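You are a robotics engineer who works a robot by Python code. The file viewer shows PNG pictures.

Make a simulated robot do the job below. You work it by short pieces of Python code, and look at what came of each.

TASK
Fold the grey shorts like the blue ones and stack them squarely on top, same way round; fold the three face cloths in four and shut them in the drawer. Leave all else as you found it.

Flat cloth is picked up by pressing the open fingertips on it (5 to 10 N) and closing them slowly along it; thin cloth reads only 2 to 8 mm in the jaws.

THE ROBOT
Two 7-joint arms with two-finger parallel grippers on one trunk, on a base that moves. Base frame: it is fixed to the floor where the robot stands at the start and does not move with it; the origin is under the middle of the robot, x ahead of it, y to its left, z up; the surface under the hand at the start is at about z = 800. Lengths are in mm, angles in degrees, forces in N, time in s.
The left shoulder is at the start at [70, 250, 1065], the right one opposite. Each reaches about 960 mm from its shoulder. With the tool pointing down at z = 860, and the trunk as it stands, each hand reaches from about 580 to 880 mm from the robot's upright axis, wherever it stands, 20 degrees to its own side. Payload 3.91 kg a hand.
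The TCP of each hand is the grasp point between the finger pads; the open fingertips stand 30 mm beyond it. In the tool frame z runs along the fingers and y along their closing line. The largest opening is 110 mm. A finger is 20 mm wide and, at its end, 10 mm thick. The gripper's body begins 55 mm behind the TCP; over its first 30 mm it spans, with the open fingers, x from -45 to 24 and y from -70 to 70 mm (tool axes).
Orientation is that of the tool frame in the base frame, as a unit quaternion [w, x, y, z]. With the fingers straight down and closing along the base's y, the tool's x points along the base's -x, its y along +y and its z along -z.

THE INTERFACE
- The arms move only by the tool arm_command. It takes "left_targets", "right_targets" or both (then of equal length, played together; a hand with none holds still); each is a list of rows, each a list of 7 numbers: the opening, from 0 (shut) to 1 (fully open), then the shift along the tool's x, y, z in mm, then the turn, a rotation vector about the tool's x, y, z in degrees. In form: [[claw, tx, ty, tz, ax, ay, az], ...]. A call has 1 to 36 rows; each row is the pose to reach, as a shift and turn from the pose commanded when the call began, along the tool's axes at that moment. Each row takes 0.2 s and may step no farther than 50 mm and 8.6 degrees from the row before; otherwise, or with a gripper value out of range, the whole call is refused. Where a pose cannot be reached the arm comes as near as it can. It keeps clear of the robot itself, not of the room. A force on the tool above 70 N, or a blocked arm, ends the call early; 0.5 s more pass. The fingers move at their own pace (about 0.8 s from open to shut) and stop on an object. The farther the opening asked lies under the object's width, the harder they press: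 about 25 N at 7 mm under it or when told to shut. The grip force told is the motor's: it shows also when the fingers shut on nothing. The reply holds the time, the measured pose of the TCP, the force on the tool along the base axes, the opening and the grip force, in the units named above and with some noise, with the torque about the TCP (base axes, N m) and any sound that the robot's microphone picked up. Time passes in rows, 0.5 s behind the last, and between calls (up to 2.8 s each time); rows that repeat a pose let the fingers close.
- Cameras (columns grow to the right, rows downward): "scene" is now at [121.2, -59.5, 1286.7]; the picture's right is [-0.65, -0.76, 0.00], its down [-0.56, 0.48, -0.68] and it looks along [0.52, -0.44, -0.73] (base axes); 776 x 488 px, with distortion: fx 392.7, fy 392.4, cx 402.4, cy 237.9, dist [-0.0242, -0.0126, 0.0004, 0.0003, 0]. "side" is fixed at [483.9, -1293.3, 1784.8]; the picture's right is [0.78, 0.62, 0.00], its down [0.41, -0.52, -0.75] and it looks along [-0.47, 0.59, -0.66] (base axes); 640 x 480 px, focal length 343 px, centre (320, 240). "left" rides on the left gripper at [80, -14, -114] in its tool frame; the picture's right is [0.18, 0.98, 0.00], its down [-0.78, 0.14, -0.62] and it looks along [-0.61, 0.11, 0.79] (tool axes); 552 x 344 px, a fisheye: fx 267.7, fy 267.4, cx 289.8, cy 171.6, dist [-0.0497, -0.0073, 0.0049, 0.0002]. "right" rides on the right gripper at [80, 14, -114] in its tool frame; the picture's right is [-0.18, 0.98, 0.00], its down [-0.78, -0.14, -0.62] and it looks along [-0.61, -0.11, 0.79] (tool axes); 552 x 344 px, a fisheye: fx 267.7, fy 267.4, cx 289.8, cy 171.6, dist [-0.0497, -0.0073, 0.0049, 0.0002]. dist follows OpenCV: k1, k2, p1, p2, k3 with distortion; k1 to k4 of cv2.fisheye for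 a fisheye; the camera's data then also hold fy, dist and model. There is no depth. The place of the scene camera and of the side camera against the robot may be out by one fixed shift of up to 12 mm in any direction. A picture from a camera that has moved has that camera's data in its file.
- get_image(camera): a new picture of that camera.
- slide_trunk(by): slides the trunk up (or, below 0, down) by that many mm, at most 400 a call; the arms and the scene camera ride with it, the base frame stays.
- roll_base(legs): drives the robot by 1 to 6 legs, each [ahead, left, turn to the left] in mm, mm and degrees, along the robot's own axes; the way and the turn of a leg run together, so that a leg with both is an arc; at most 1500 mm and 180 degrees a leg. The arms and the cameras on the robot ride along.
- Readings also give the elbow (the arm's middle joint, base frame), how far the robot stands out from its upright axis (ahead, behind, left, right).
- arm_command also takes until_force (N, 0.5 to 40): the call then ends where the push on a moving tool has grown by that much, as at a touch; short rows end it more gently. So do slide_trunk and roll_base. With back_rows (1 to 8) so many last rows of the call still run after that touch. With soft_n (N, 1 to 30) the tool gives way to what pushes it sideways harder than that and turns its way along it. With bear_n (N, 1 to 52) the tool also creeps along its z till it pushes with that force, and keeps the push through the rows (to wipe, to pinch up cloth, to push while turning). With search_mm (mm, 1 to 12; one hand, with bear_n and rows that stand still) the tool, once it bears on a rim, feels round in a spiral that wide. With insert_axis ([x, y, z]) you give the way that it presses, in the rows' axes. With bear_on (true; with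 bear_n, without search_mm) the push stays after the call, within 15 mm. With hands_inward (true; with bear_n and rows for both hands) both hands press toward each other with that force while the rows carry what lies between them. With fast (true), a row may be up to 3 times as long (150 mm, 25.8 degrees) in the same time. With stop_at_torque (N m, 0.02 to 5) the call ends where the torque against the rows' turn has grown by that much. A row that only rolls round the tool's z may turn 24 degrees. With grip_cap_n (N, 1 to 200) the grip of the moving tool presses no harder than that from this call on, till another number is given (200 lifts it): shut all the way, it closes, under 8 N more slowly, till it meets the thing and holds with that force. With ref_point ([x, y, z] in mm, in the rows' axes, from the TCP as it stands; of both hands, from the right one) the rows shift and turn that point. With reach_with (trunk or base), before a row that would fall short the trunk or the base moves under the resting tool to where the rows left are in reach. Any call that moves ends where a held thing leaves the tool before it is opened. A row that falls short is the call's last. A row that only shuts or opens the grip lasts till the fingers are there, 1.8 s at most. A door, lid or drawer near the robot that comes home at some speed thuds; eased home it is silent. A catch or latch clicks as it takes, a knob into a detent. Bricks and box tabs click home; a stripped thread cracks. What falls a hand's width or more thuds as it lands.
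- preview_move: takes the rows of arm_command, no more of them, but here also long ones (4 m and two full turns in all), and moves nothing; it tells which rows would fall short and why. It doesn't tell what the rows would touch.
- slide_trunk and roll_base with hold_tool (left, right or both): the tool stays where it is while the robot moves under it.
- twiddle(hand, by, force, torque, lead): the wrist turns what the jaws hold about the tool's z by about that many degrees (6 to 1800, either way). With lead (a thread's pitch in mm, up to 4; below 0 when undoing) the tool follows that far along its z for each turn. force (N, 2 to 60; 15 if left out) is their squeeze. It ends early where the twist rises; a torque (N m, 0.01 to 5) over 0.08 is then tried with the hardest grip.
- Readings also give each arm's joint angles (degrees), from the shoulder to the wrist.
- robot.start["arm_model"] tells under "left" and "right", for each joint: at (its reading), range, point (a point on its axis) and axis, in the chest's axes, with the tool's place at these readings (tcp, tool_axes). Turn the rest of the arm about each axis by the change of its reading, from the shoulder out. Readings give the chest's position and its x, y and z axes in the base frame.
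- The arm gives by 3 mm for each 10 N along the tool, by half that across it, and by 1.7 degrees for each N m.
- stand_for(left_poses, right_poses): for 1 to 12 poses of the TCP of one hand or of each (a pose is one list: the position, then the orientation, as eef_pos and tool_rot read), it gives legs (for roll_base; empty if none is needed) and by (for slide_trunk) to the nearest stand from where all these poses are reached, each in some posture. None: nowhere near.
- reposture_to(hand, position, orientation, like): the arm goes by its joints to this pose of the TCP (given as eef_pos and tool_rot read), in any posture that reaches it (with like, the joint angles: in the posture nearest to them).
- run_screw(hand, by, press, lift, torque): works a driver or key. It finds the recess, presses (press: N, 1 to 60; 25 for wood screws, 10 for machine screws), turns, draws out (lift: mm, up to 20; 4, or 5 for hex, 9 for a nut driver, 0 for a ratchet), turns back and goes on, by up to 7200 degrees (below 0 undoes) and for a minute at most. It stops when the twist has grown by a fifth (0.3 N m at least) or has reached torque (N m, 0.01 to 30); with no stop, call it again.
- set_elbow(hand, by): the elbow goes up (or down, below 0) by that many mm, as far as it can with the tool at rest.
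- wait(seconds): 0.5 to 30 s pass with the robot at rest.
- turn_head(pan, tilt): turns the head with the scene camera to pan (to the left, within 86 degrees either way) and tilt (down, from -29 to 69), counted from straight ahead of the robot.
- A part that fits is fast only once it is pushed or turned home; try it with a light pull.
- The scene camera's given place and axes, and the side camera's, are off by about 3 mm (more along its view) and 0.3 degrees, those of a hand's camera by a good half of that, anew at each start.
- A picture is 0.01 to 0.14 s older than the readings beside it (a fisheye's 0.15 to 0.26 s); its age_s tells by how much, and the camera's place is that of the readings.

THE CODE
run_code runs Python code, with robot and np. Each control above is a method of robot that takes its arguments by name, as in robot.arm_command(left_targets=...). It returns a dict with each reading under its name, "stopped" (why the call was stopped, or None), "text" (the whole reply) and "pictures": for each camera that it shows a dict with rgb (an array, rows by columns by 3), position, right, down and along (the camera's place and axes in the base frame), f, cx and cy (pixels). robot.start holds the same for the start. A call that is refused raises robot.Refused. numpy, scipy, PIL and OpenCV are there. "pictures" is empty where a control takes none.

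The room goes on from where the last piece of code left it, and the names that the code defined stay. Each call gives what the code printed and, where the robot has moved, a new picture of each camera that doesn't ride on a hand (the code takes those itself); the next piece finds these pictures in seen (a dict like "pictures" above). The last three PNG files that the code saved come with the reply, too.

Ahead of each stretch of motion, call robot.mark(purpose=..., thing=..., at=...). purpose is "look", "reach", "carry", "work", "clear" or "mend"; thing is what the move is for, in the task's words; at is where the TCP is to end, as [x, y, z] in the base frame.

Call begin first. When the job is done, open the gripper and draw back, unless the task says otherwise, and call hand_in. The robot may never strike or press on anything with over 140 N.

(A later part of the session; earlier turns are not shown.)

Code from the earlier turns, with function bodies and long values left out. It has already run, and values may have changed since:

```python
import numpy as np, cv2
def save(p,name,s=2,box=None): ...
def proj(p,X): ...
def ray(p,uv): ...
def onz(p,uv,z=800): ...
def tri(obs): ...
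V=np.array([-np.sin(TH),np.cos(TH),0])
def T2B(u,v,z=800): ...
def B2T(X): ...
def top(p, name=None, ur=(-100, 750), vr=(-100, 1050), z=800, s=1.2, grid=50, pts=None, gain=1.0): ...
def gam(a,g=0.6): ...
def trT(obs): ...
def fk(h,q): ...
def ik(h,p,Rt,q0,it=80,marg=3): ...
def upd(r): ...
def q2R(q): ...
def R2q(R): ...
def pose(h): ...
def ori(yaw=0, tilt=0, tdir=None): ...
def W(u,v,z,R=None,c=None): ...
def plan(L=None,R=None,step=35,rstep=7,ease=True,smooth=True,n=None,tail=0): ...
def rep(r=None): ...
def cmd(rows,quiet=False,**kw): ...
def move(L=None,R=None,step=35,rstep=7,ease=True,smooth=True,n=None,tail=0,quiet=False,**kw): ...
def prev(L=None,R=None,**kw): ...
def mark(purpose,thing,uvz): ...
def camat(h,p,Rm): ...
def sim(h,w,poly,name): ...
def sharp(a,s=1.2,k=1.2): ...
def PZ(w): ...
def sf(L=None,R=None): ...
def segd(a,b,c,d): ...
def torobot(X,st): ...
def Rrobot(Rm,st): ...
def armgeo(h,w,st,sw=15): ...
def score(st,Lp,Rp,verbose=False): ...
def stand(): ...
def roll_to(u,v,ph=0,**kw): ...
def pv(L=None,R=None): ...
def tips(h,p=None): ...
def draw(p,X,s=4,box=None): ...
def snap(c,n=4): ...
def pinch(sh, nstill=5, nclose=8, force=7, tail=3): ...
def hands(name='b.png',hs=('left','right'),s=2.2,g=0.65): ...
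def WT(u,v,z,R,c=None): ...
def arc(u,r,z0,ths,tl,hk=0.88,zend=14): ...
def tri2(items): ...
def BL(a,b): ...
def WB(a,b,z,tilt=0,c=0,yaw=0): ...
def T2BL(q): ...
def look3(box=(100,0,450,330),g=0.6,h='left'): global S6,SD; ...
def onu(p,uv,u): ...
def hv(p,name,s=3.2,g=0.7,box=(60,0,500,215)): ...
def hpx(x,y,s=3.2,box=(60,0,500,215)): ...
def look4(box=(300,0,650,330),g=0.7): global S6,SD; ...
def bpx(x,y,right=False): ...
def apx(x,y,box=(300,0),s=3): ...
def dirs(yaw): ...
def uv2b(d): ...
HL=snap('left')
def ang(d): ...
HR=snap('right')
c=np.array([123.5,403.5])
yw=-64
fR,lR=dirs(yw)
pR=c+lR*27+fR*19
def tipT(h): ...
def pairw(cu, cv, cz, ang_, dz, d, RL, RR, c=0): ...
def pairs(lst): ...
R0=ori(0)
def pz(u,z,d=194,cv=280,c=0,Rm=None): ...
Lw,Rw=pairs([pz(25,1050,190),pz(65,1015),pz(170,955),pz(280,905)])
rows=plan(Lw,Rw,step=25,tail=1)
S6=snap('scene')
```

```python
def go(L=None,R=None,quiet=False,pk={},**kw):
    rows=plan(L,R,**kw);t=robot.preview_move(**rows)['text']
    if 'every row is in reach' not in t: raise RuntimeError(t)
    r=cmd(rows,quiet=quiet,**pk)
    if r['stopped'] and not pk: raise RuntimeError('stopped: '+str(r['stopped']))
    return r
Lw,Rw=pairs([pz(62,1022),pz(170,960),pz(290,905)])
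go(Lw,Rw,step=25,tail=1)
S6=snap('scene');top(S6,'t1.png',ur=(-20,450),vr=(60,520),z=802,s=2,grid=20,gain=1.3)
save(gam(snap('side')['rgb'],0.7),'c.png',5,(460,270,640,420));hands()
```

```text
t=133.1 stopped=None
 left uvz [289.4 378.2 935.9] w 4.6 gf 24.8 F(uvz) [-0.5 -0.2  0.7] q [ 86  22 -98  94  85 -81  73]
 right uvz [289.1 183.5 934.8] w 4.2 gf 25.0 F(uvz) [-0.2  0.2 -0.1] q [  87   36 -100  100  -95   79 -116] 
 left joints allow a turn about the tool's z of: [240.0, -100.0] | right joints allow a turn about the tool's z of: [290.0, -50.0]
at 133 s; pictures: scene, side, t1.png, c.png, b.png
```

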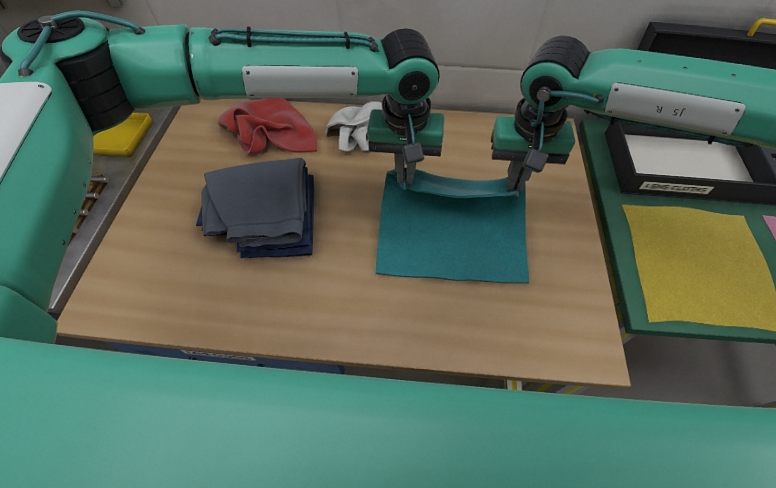

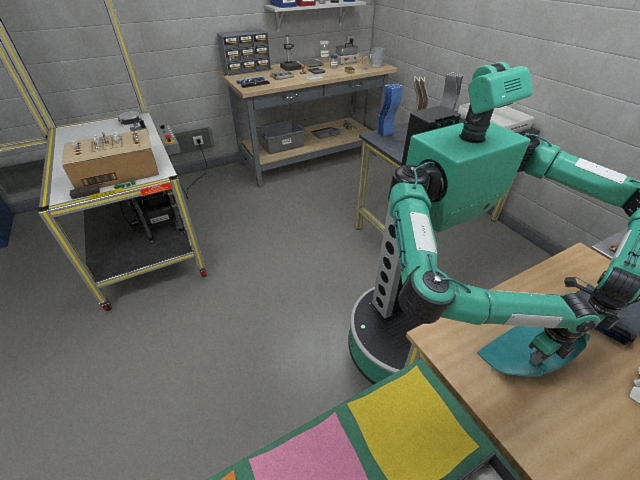

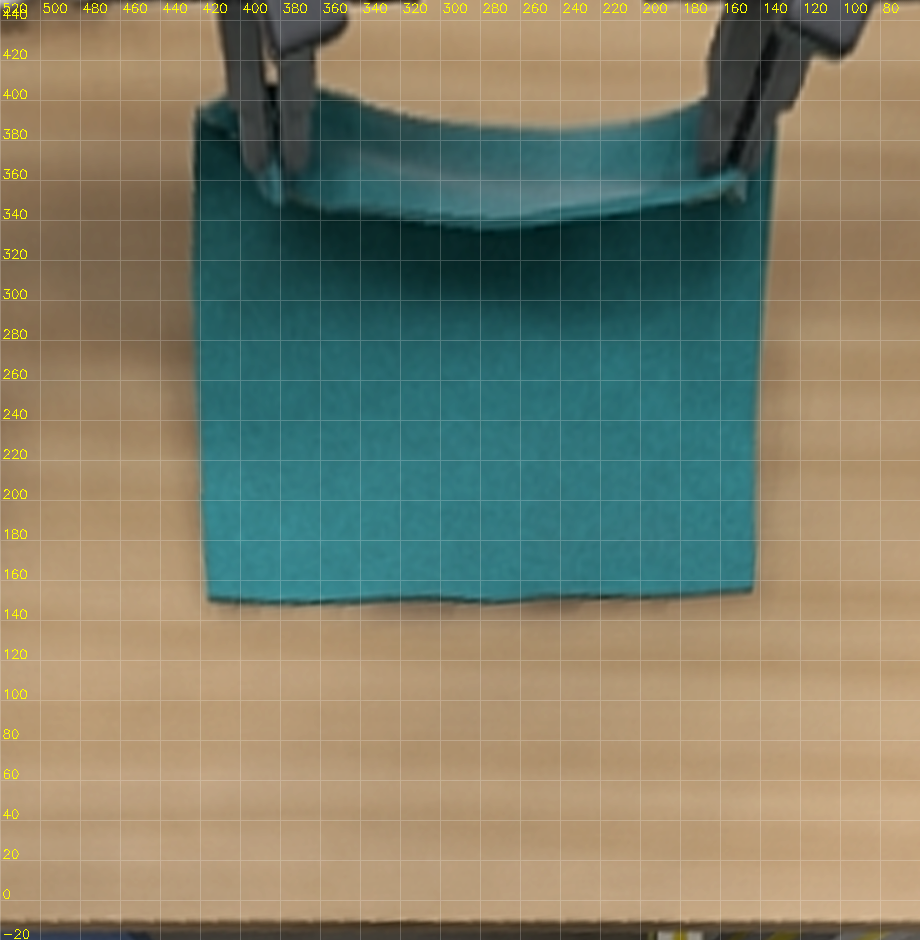

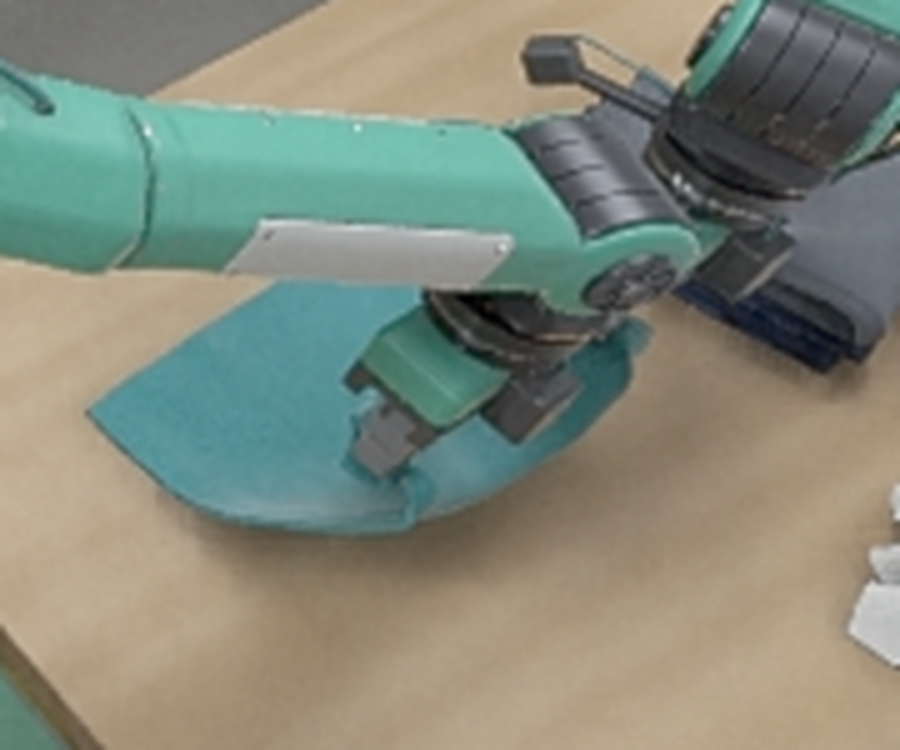

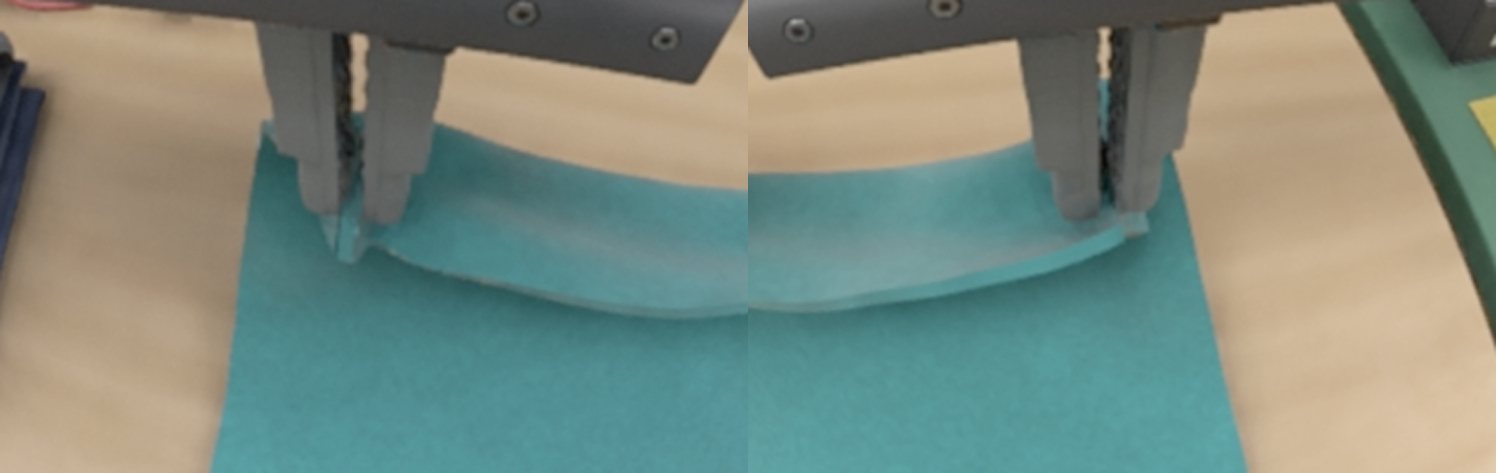

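```python
Lw,Rw=pairs([pz(292,876),pz(255,860),pz(210,840),pz(174,817)])
for w in Rw: w[0][2]-=4
mark('work','teal face cloth',(174,377,847))
go(Lw,Rw,step=18,tail=1)
def lookF(ur=(60,400),vr=(100,470)):
    global S6,HL,HR
    S6=snap('scene');top(S6,'t1.png',ur=ur,vr=vr,z=804,s=2.2,grid=20,gain=1.3)
    hands()
lookF();save(gam(snap('side')['rgb'],0.7),'c.png',5,(460,270,640,420))
```

```text
t=136.3 stopped=None
 left uvz [173.9 376.2 847.4] w 4.6 gf 25.4 F(uvz) [-0.7  0.4  0.8] q [  78   24 -104  109   72  -75   88]
 right uvz [174.9 182.3 842.9] w 4.2 gf 25.3 F(uvz) [0.1 0.  0. ] q [  78   40 -106  116 -110   73 -100] 
 left joints allow a turn about the tool's z of: [260.0, -90.0] | right joints allow a turn about the tool's z of: [300.0, -70.0]
at 136 s; pictures: scene, side, t1.png, b.png, c.png
```

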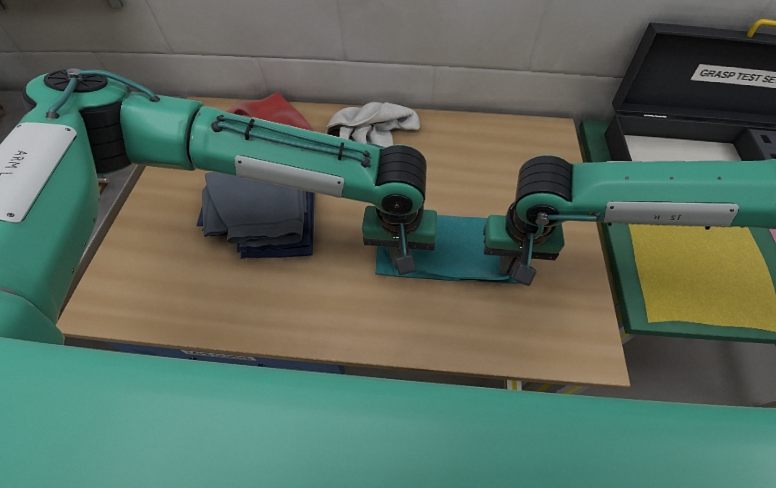

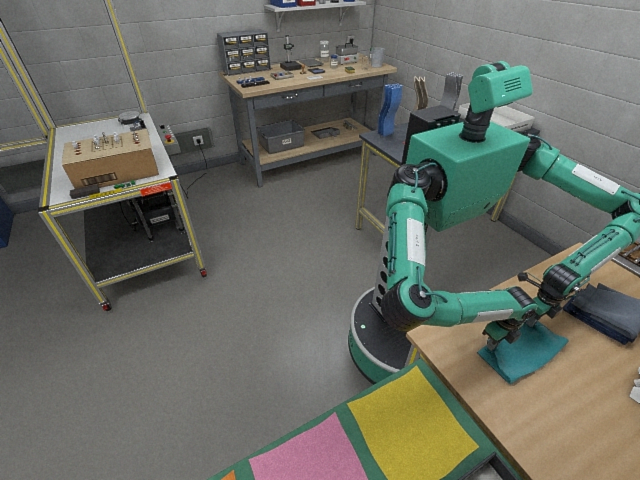

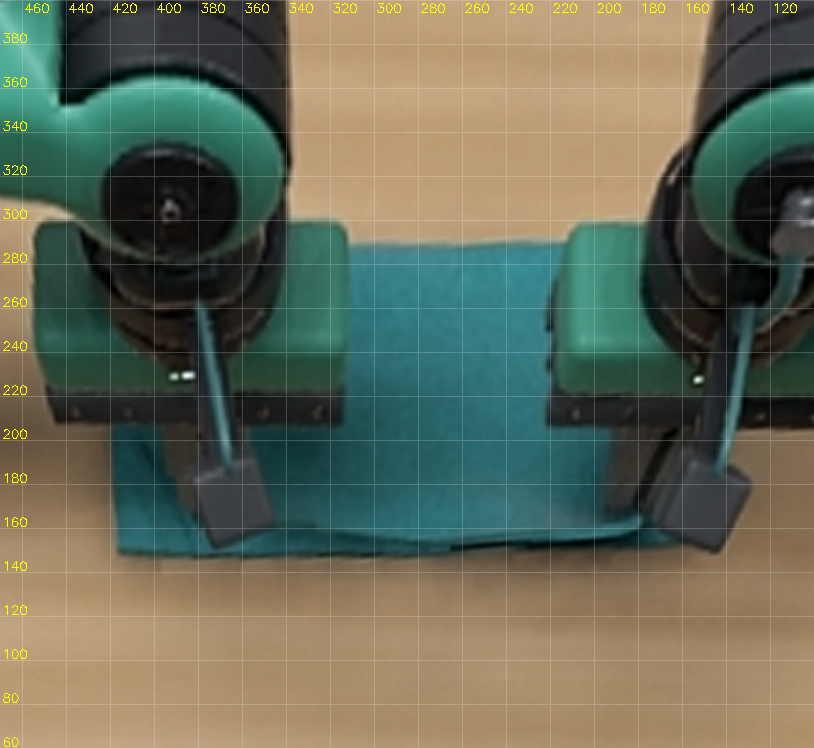

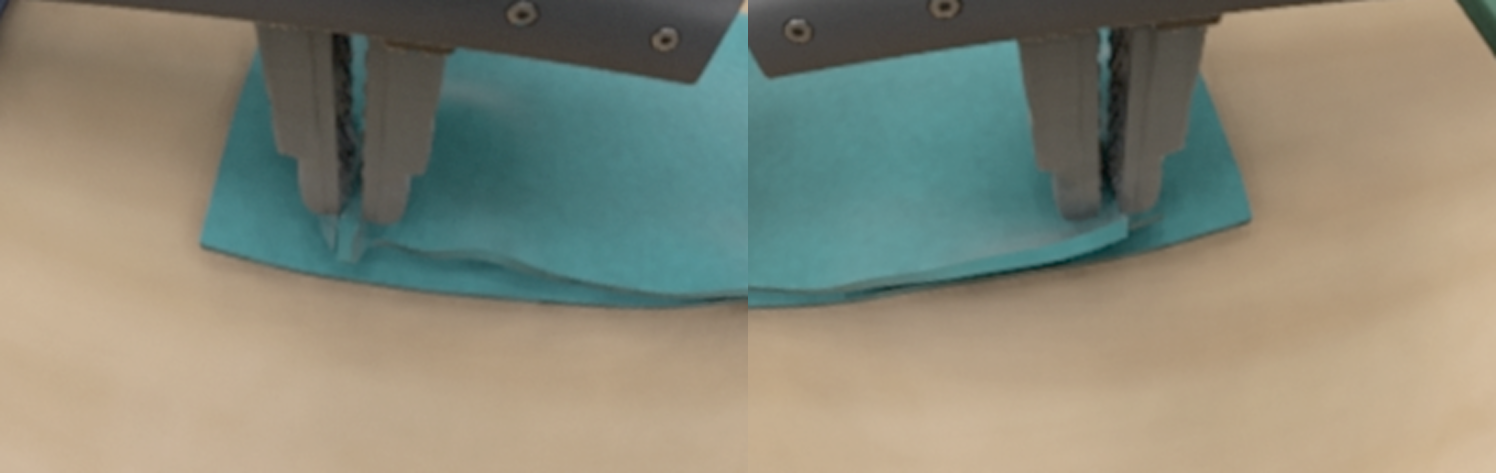

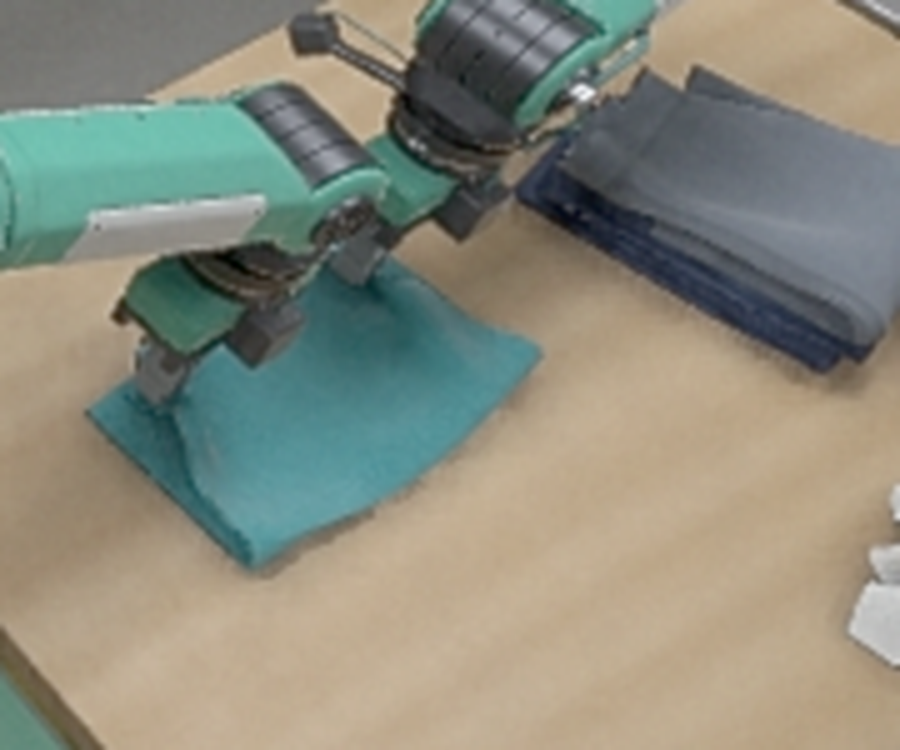

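```python
mark('clear','teal face cloth',(190,420,900))
c6=40/110
Lw=[WT(171,377,813,R0,0.04),WT(170,395,812,R0,c6),WT(169,422,811,R0,c6),WT(175,432,830,R0,c6),WT(215,430,880,R0,c6)]
Rw=[WT(172,183,809,R0,0.04),WT(172,165,808,R0,c6),WT(171,138,807,R0,c6),WT(177,128,826,R0,c6),WT(215,130,876,R0,c6)]
go(Lw,Rw,step=14)
S6=snap('scene');top(S6,'t1.png',ur=(60,400),vr=(100,470),z=804,s=2.2,grid=20,gain=1.3)
HL=snap('left');HR=snap('right');hv(HL,'a.png',2.5);hv(HR,'b.png',2.5)
```

```text
t=139.1 stopped=None
 left uvz [214.8 429.5 910.2] w 39.9 gf 0.1 F(uvz) [-0.9 -0.2  0.6] q [  84   32 -101  110   80  -78   79]
 right uvz [215.3 129.9 906.2] w 40.3 gf 0.1 F(uvz) [0.1 0.  0.1] q [  85   48 -104  114 -100   76 -112] 
 left joints allow a turn about the tool's z of: [250.0, -90.0] | right joints allow a turn about the tool's z of: [290.0, -60.0]
at 139 s; pictures: scene, side, t1.png, a.png, b.png
```

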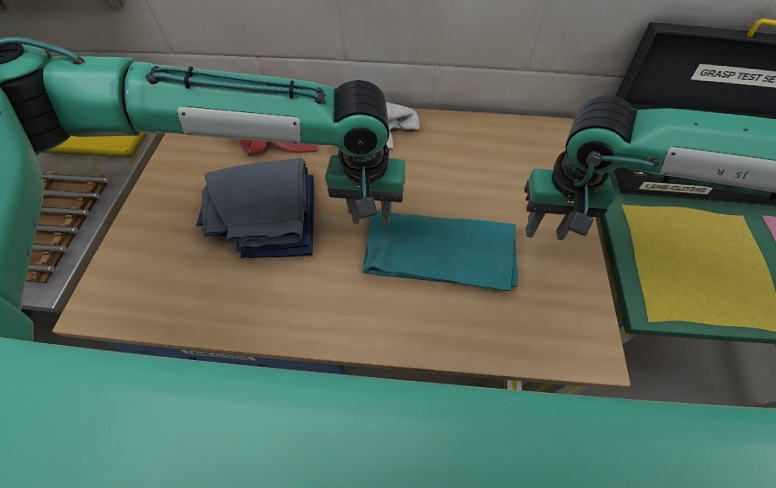

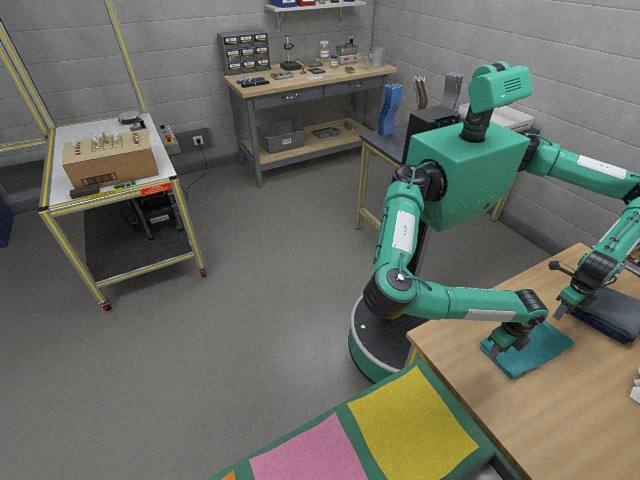

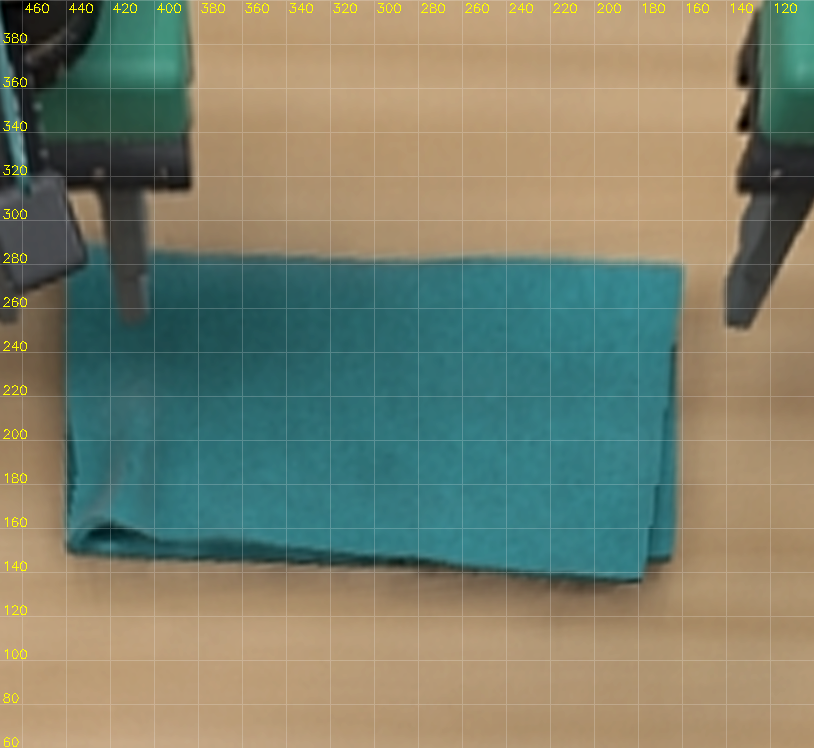

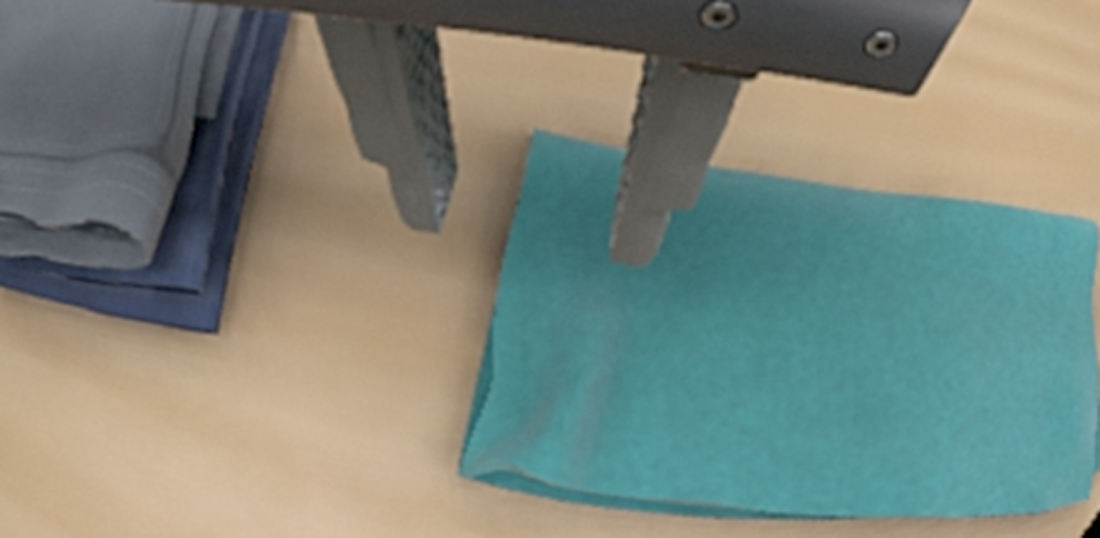

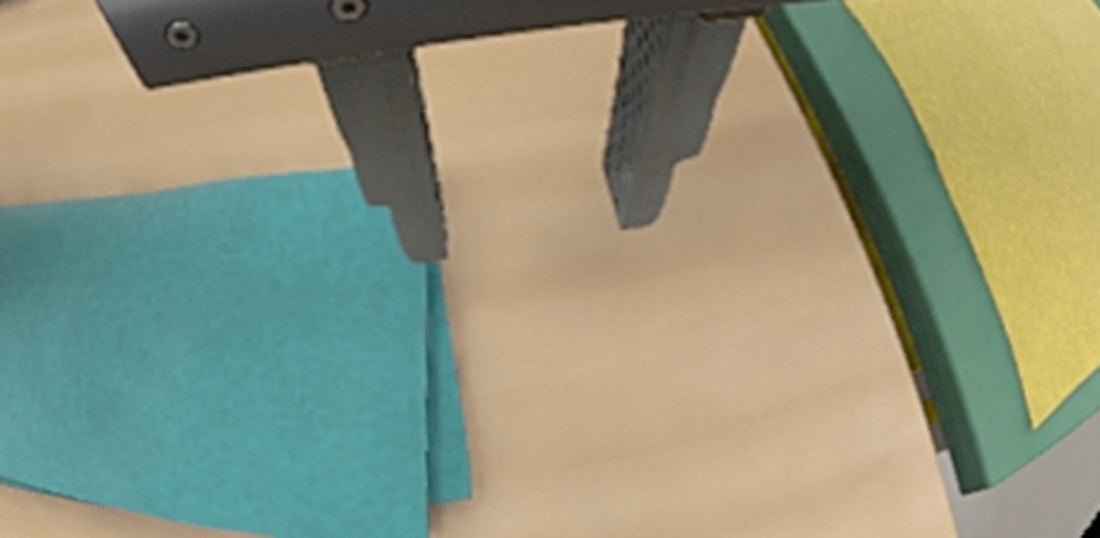

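```python
e=B2T(onz(HL,hpx(500,290,2.5),805))[0];print(e)
ve=e[1]+2.5;pL=np.array([215,ve-25])
mark('reach','teal face cloth',(*pL,835))
go([W(*pL,868,R0,44/110),W(*pL,840)],[W(150,30,935,R0,c6),W(110,-40,945,R0,c6)],step=30,quiet=True)
pinch({'left':-18*V},nstill=4,nclose=8)
hands(hs=('left',))
```

```text
[220.44668136 437.74539329 805.        ]
t=145.4 stopped=None
 left uvz [216.2 398.9 836.8] w 6.3 gf 6.3 F(uvz) [-0.2  2.4  7.3] q [  78   26 -105  103   74  -74   81]
 right uvz [109.4 -39.  944.9] w 40.3 gf 0.0 F(uvz) [0.1 0.  0. ] q [  88   81 -103  130 -101   78 -129] 
 left joints allow a turn about the tool's z of: [250.0, -120.0]
at 145 s; pictures: scene, side, b.png
```

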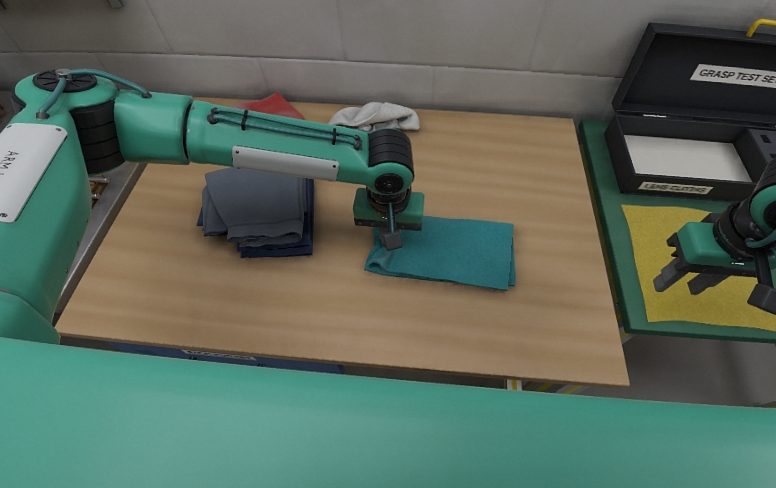

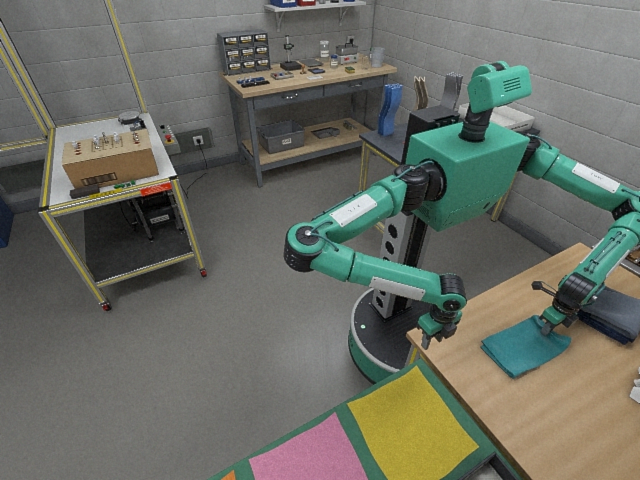

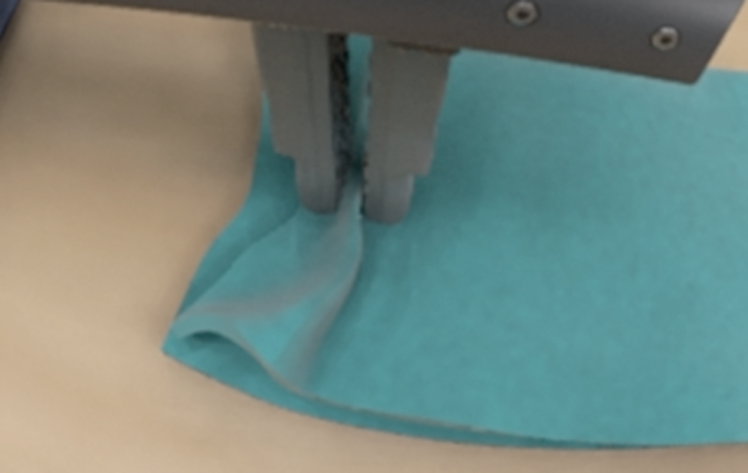

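```python
mark('mend','teal face cloth',(218,420,836))
Rt=ori(0,5,-90)
go([WT(216,401,813,R0,0.05),WT(218,419,818,Rt,52/110)],None,step=10,tail=2,quiet=True)
HL=snap('left');top(HL,'t1.png',ur=(130,300),vr=(340,490),z=804,s=4.5,grid=10,gain=1.3)
```

```text
at 147 s; pictures: scene, side, t1.png
```

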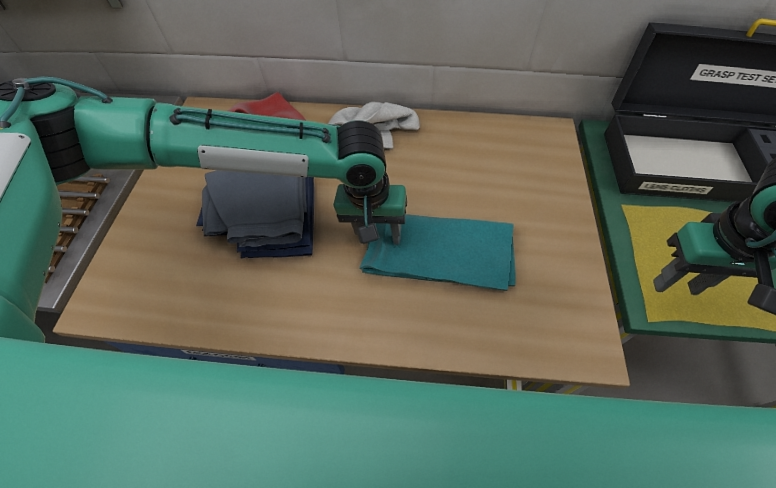

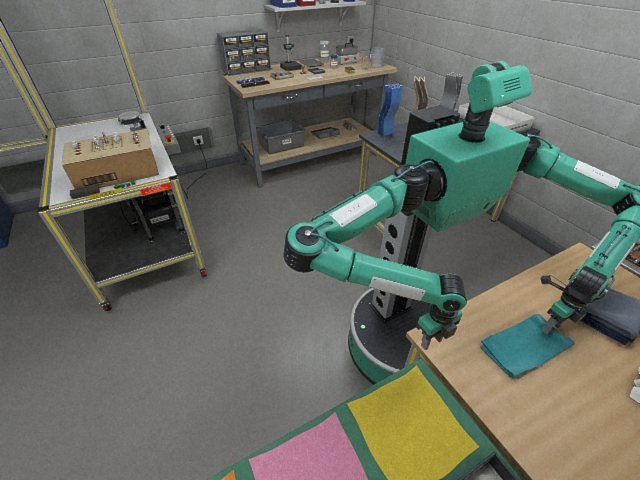

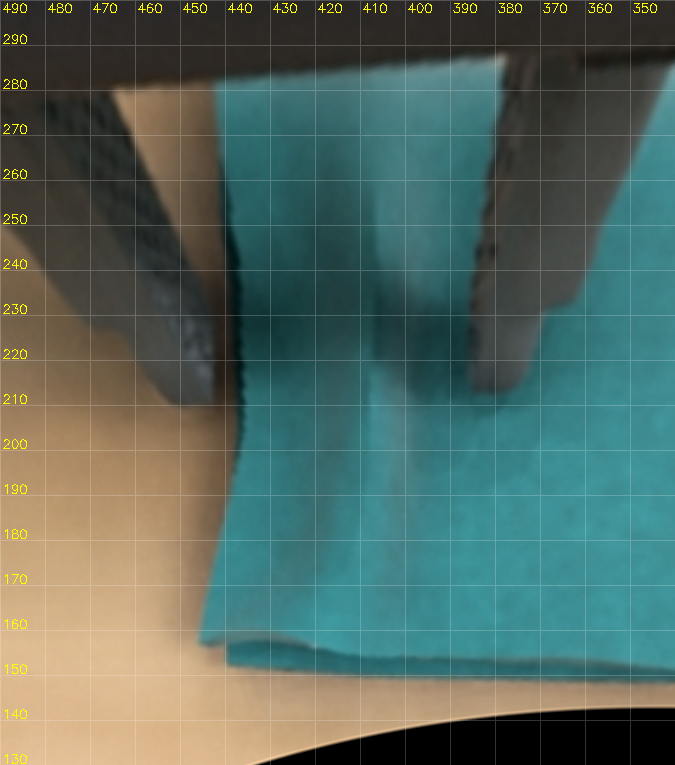

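```python
go([WT(218,418,807,Rt,52/110)],None,step=8,ease=False,quiet=True)
pinch({'left':-21*V},nstill=5,nclose=9,force=8)
hands(hs=('left',))
```

```text
t=151.2 stopped=None
 left uvz [218.2 399.8 834.8] w 10.7 gf 25.1 F(uvz) [-0.3  2.4  7.8] q [  76   29 -102  104   74  -70   78]
 right uvz [109.3 -39.  944.9] w 40.3 gf 0.1 F(uvz) [-0.   0.1  0.1] q [  88   81 -103  130 -101   78 -129] 
 left joints allow a turn about the tool's z of: [250.0, -100.0]
at 151 s; pictures: scene, side, b.png
```

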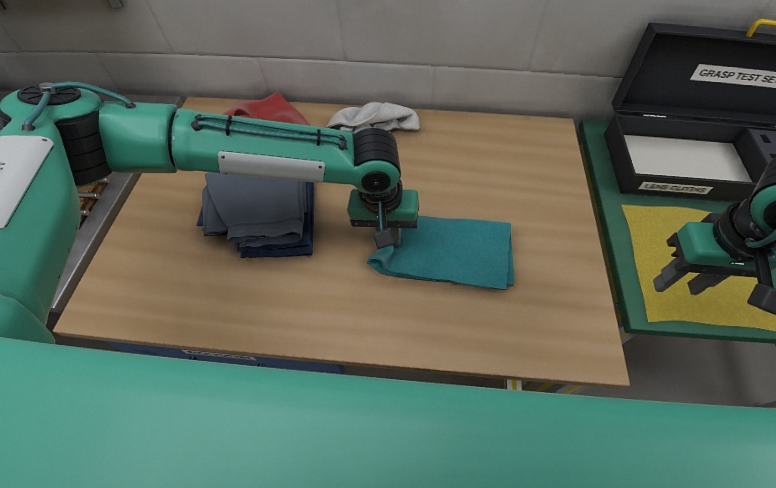

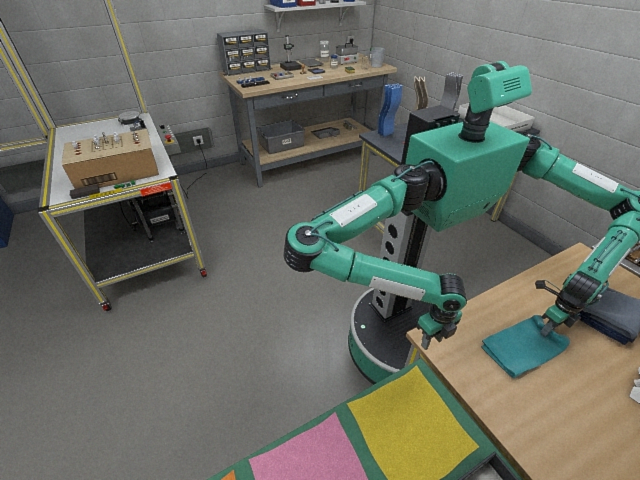

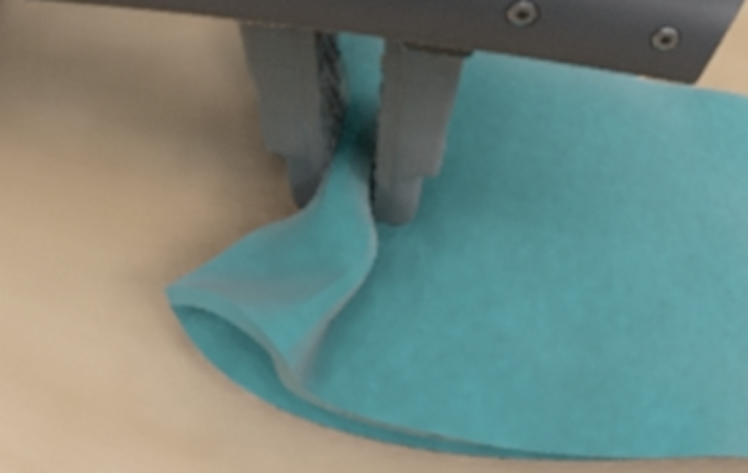

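```python
def foldpath(u0,u1,v0,v1,z0=805,tl=35,t0=-5):
    sg=np.sign(v1-v0);r=abs(v1-v0)/2;vm=(v0+v1)/2;out=[]
    for x,hh in[(-0.9,0.3),(-0.5,0.68),(0,0.85),(0.4,0.66),(0.75,0.38),(1,0.17)]:
        f=(x+1)/2;out.append(WT(u0+(u1-u0)*f,vm+sg*x*r,z0+hh*r,ori(0,t0+(tl-t0)*f,-90*sg),0))
    return out
mark('work','teal face cloth',(214,198,845))
go(foldpath(218,214,397,216),None,step=20,tail=1)
lookF();save(gam(snap('side')['rgb'],0.7),'c.png',5,(460,270,640,420))
```

```text
t=154.6 stopped=None
 left uvz [213.7 198.7 842.9] w 8.4 gf 20.2 F(uvz) [-0.4  0.8  1.9] q [  77  -20 -111   58   82 -104   81]
 right uvz [109.6 -39.1 944.9] w 40.3 gf 0.0 F(uvz) [0.1 0.  0.1] q [  90   80 -106  131 -101   78 -129] 
 left joints allow a turn about the tool's z of: [250.0, -90.0]
at 155 s; pictures: scene, side, t1.png, b.png, c.png
```

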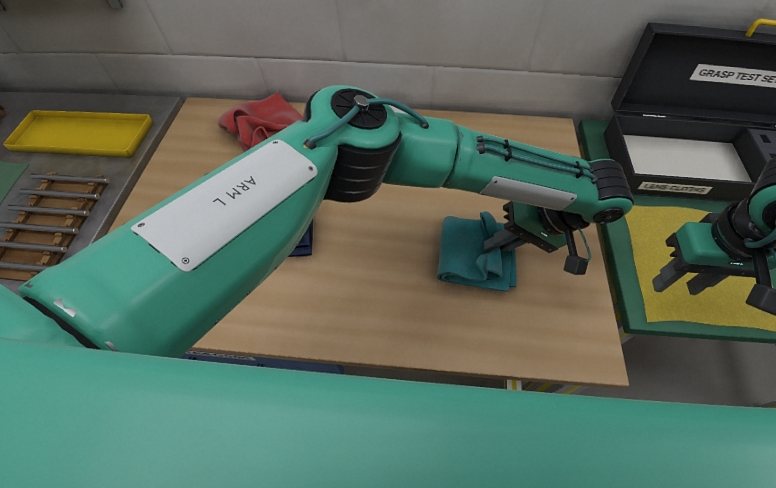

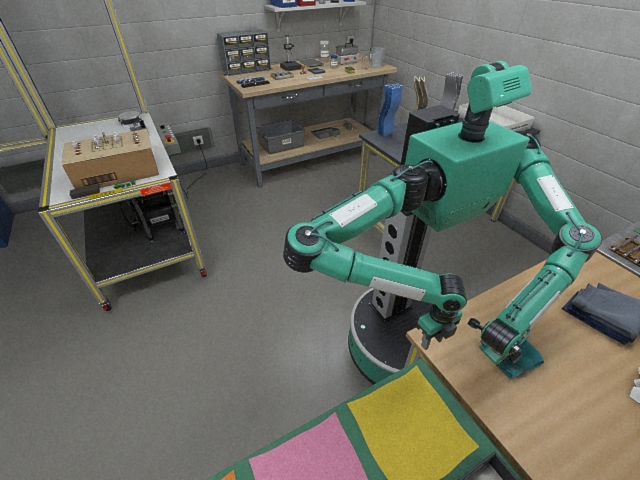

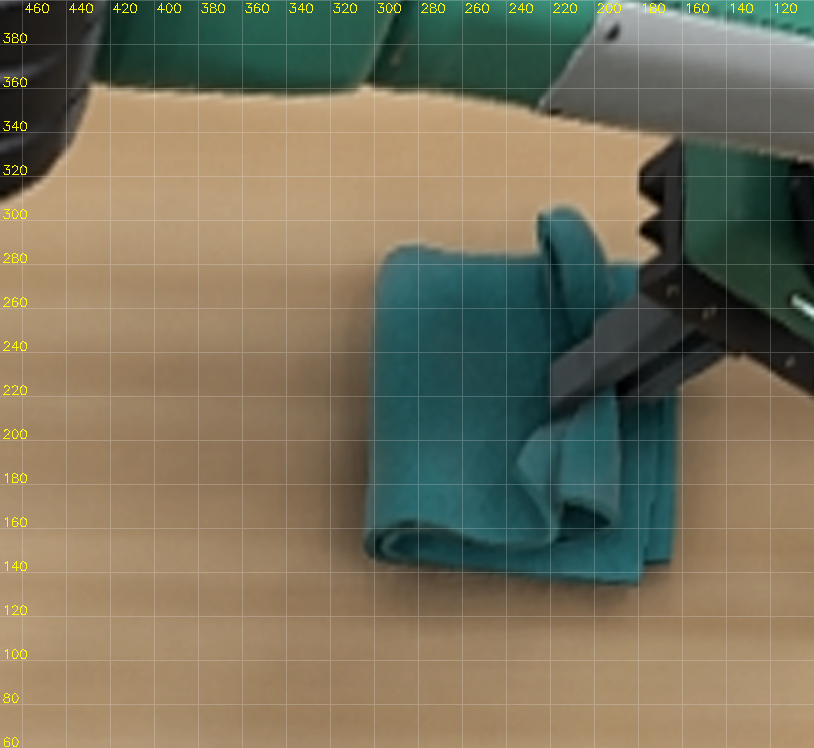

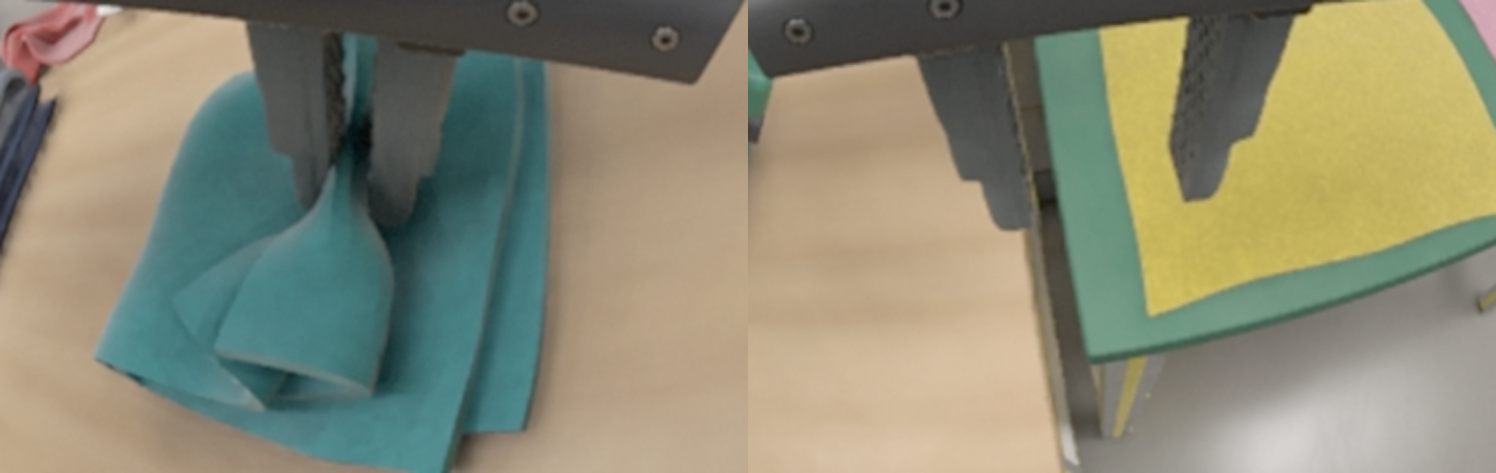

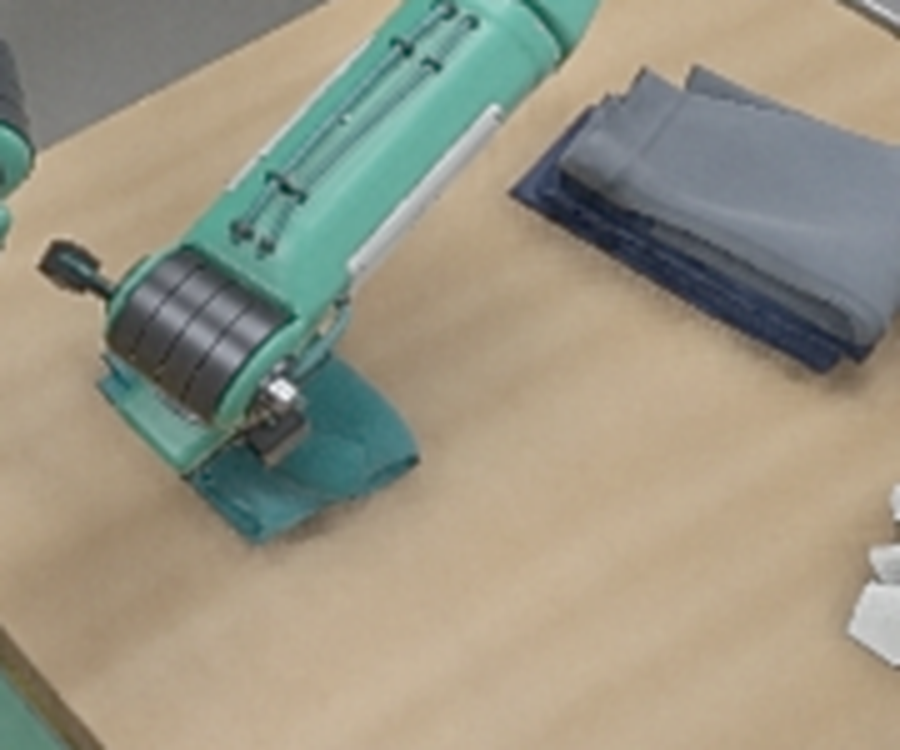

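```python
mark('clear','teal face cloth',(200,175,910))
c7=30/110
Lw=[WT(214,214,824,ori(0,35,90),0.08),WT(214,208,830,ori(0,33,90),c7),WT(214,185,828,ori(0,26,90),c7),WT(213,158,828,ori(0,16,90),c7),WT(205,165,885,ori(0,5,90),c7)]
go(Lw,None,step=12)
lookF()
```

```text
t=158.1 stopped=None
 left uvz [205.6 162.7 914.2] w 30.4 gf 0.0 F(uvz) [-0.6 -0.1  0.5] q [ 82  -8 -98  79  83 -87  88]
 right uvz [109.6 -39.1 944.8] w 40.3 gf 0.0 F(uvz) [ 0.2 -0.   0. ] q [  90   81 -106  131 -101   78 -129] 
 left joints allow a turn about the tool's z of: [260.0, -80.0]
at 158 s; pictures: scene, side, t1.png, b.png
```

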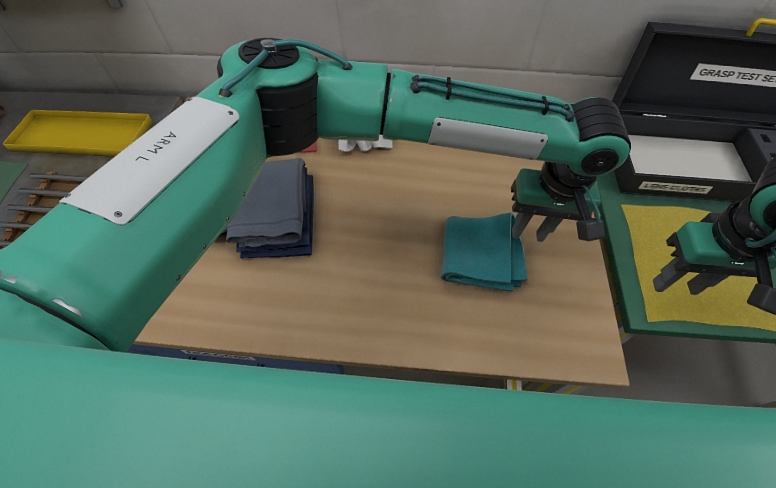

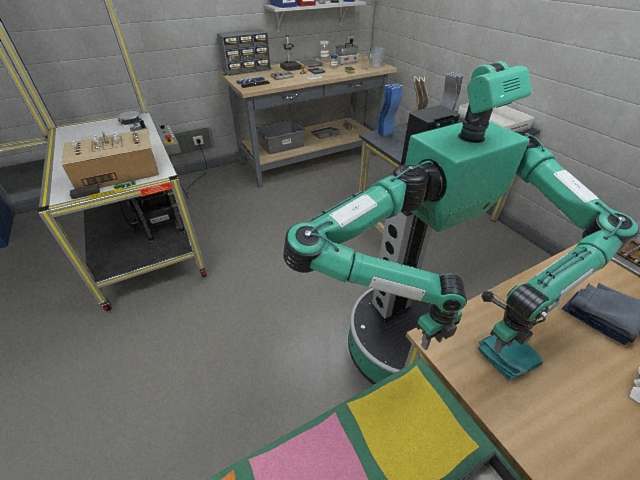

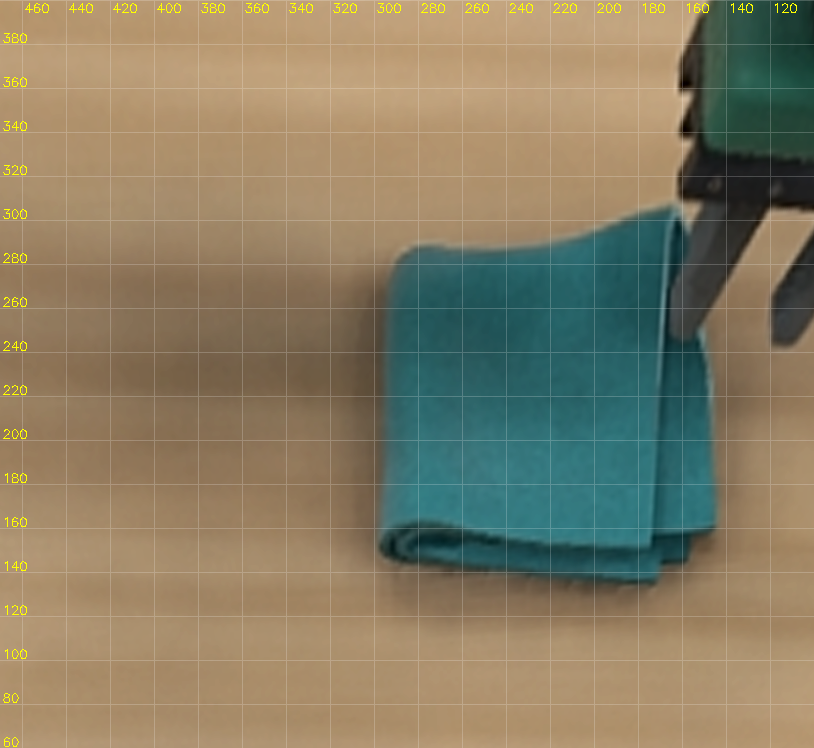

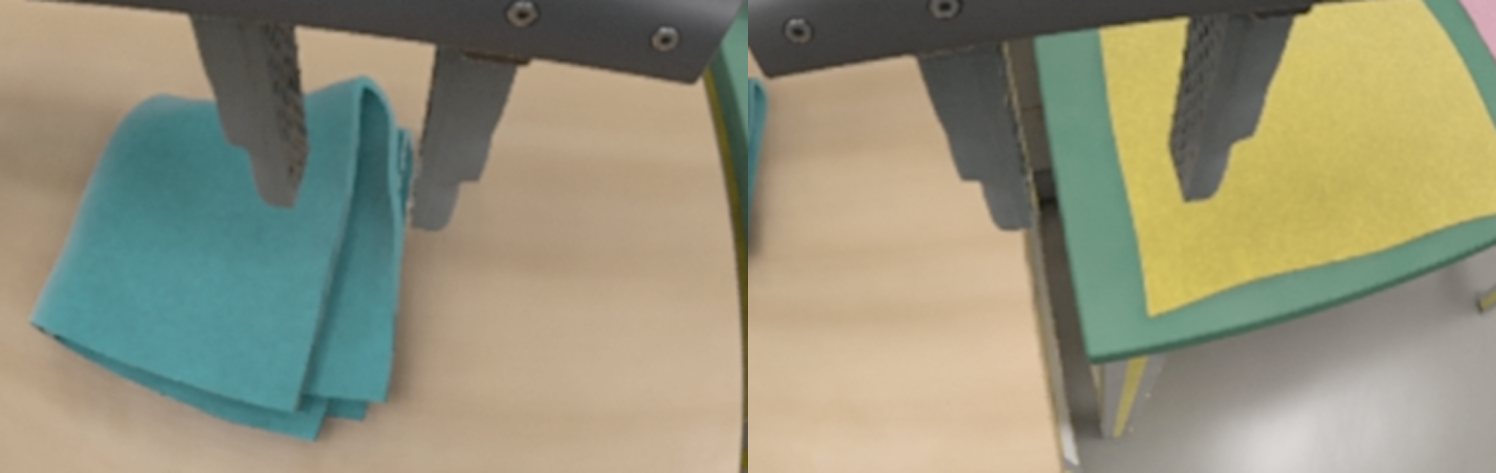

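```python
def WH(u,back,tl,v=672,z=712,c=None):
    Rm=ori(-90,tl,0);return (T2B(u,v,z)-back*Rm[:,2],Rm,c)
for tl in(45,55):
    print(tl);pv(L=[W(60,500,930,ori(-50,15,0)),W(-70,650,860,ori(-85,35,0)),WH(-42,60,tl),WH(-42,12,tl),WH(-150,12,tl),WH(-220,12,tl),WH(-290,12,tl)])
pv(L=[W(100,450,980,R0),W(-100,600,950,R0),W(-120,620,720,R0),W(-120,800,720,R0),W(-200,800,720,R0),W(-200,600,720,R0)])
```

```text
45
left hand would fall short: row 1, 2, 3, 4, 5, 6, 7 (row 1: joint 4 at its end (1 is at the shoulder); short by 10.0 mm and 1.0 degrees; another posture of the arm reaches the last pose; with reach_with the robot looks for a place from which the rows are in reach)
55
left hand would fall short: row 1, 2, 3, 4, 5, 6, 7 (row 1: joint 4 at its end (1 is at the shoulder); short by 10.0 mm and 1.0 degrees; another posture of the arm reaches the last pose; with reach_with the robot looks for a place from which the rows are in reach)
left hand would fall short: row 2, 3, 4, 5, 6 (row 2: joint 4 at its end (1 is at the shoulder); short by 170.0 mm and 0.0 degrees; another posture of the arm reaches the last pose; with reach_with the robot looks for a place from which the rows are in reach)
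at 158 s; pictures: scene, side
```

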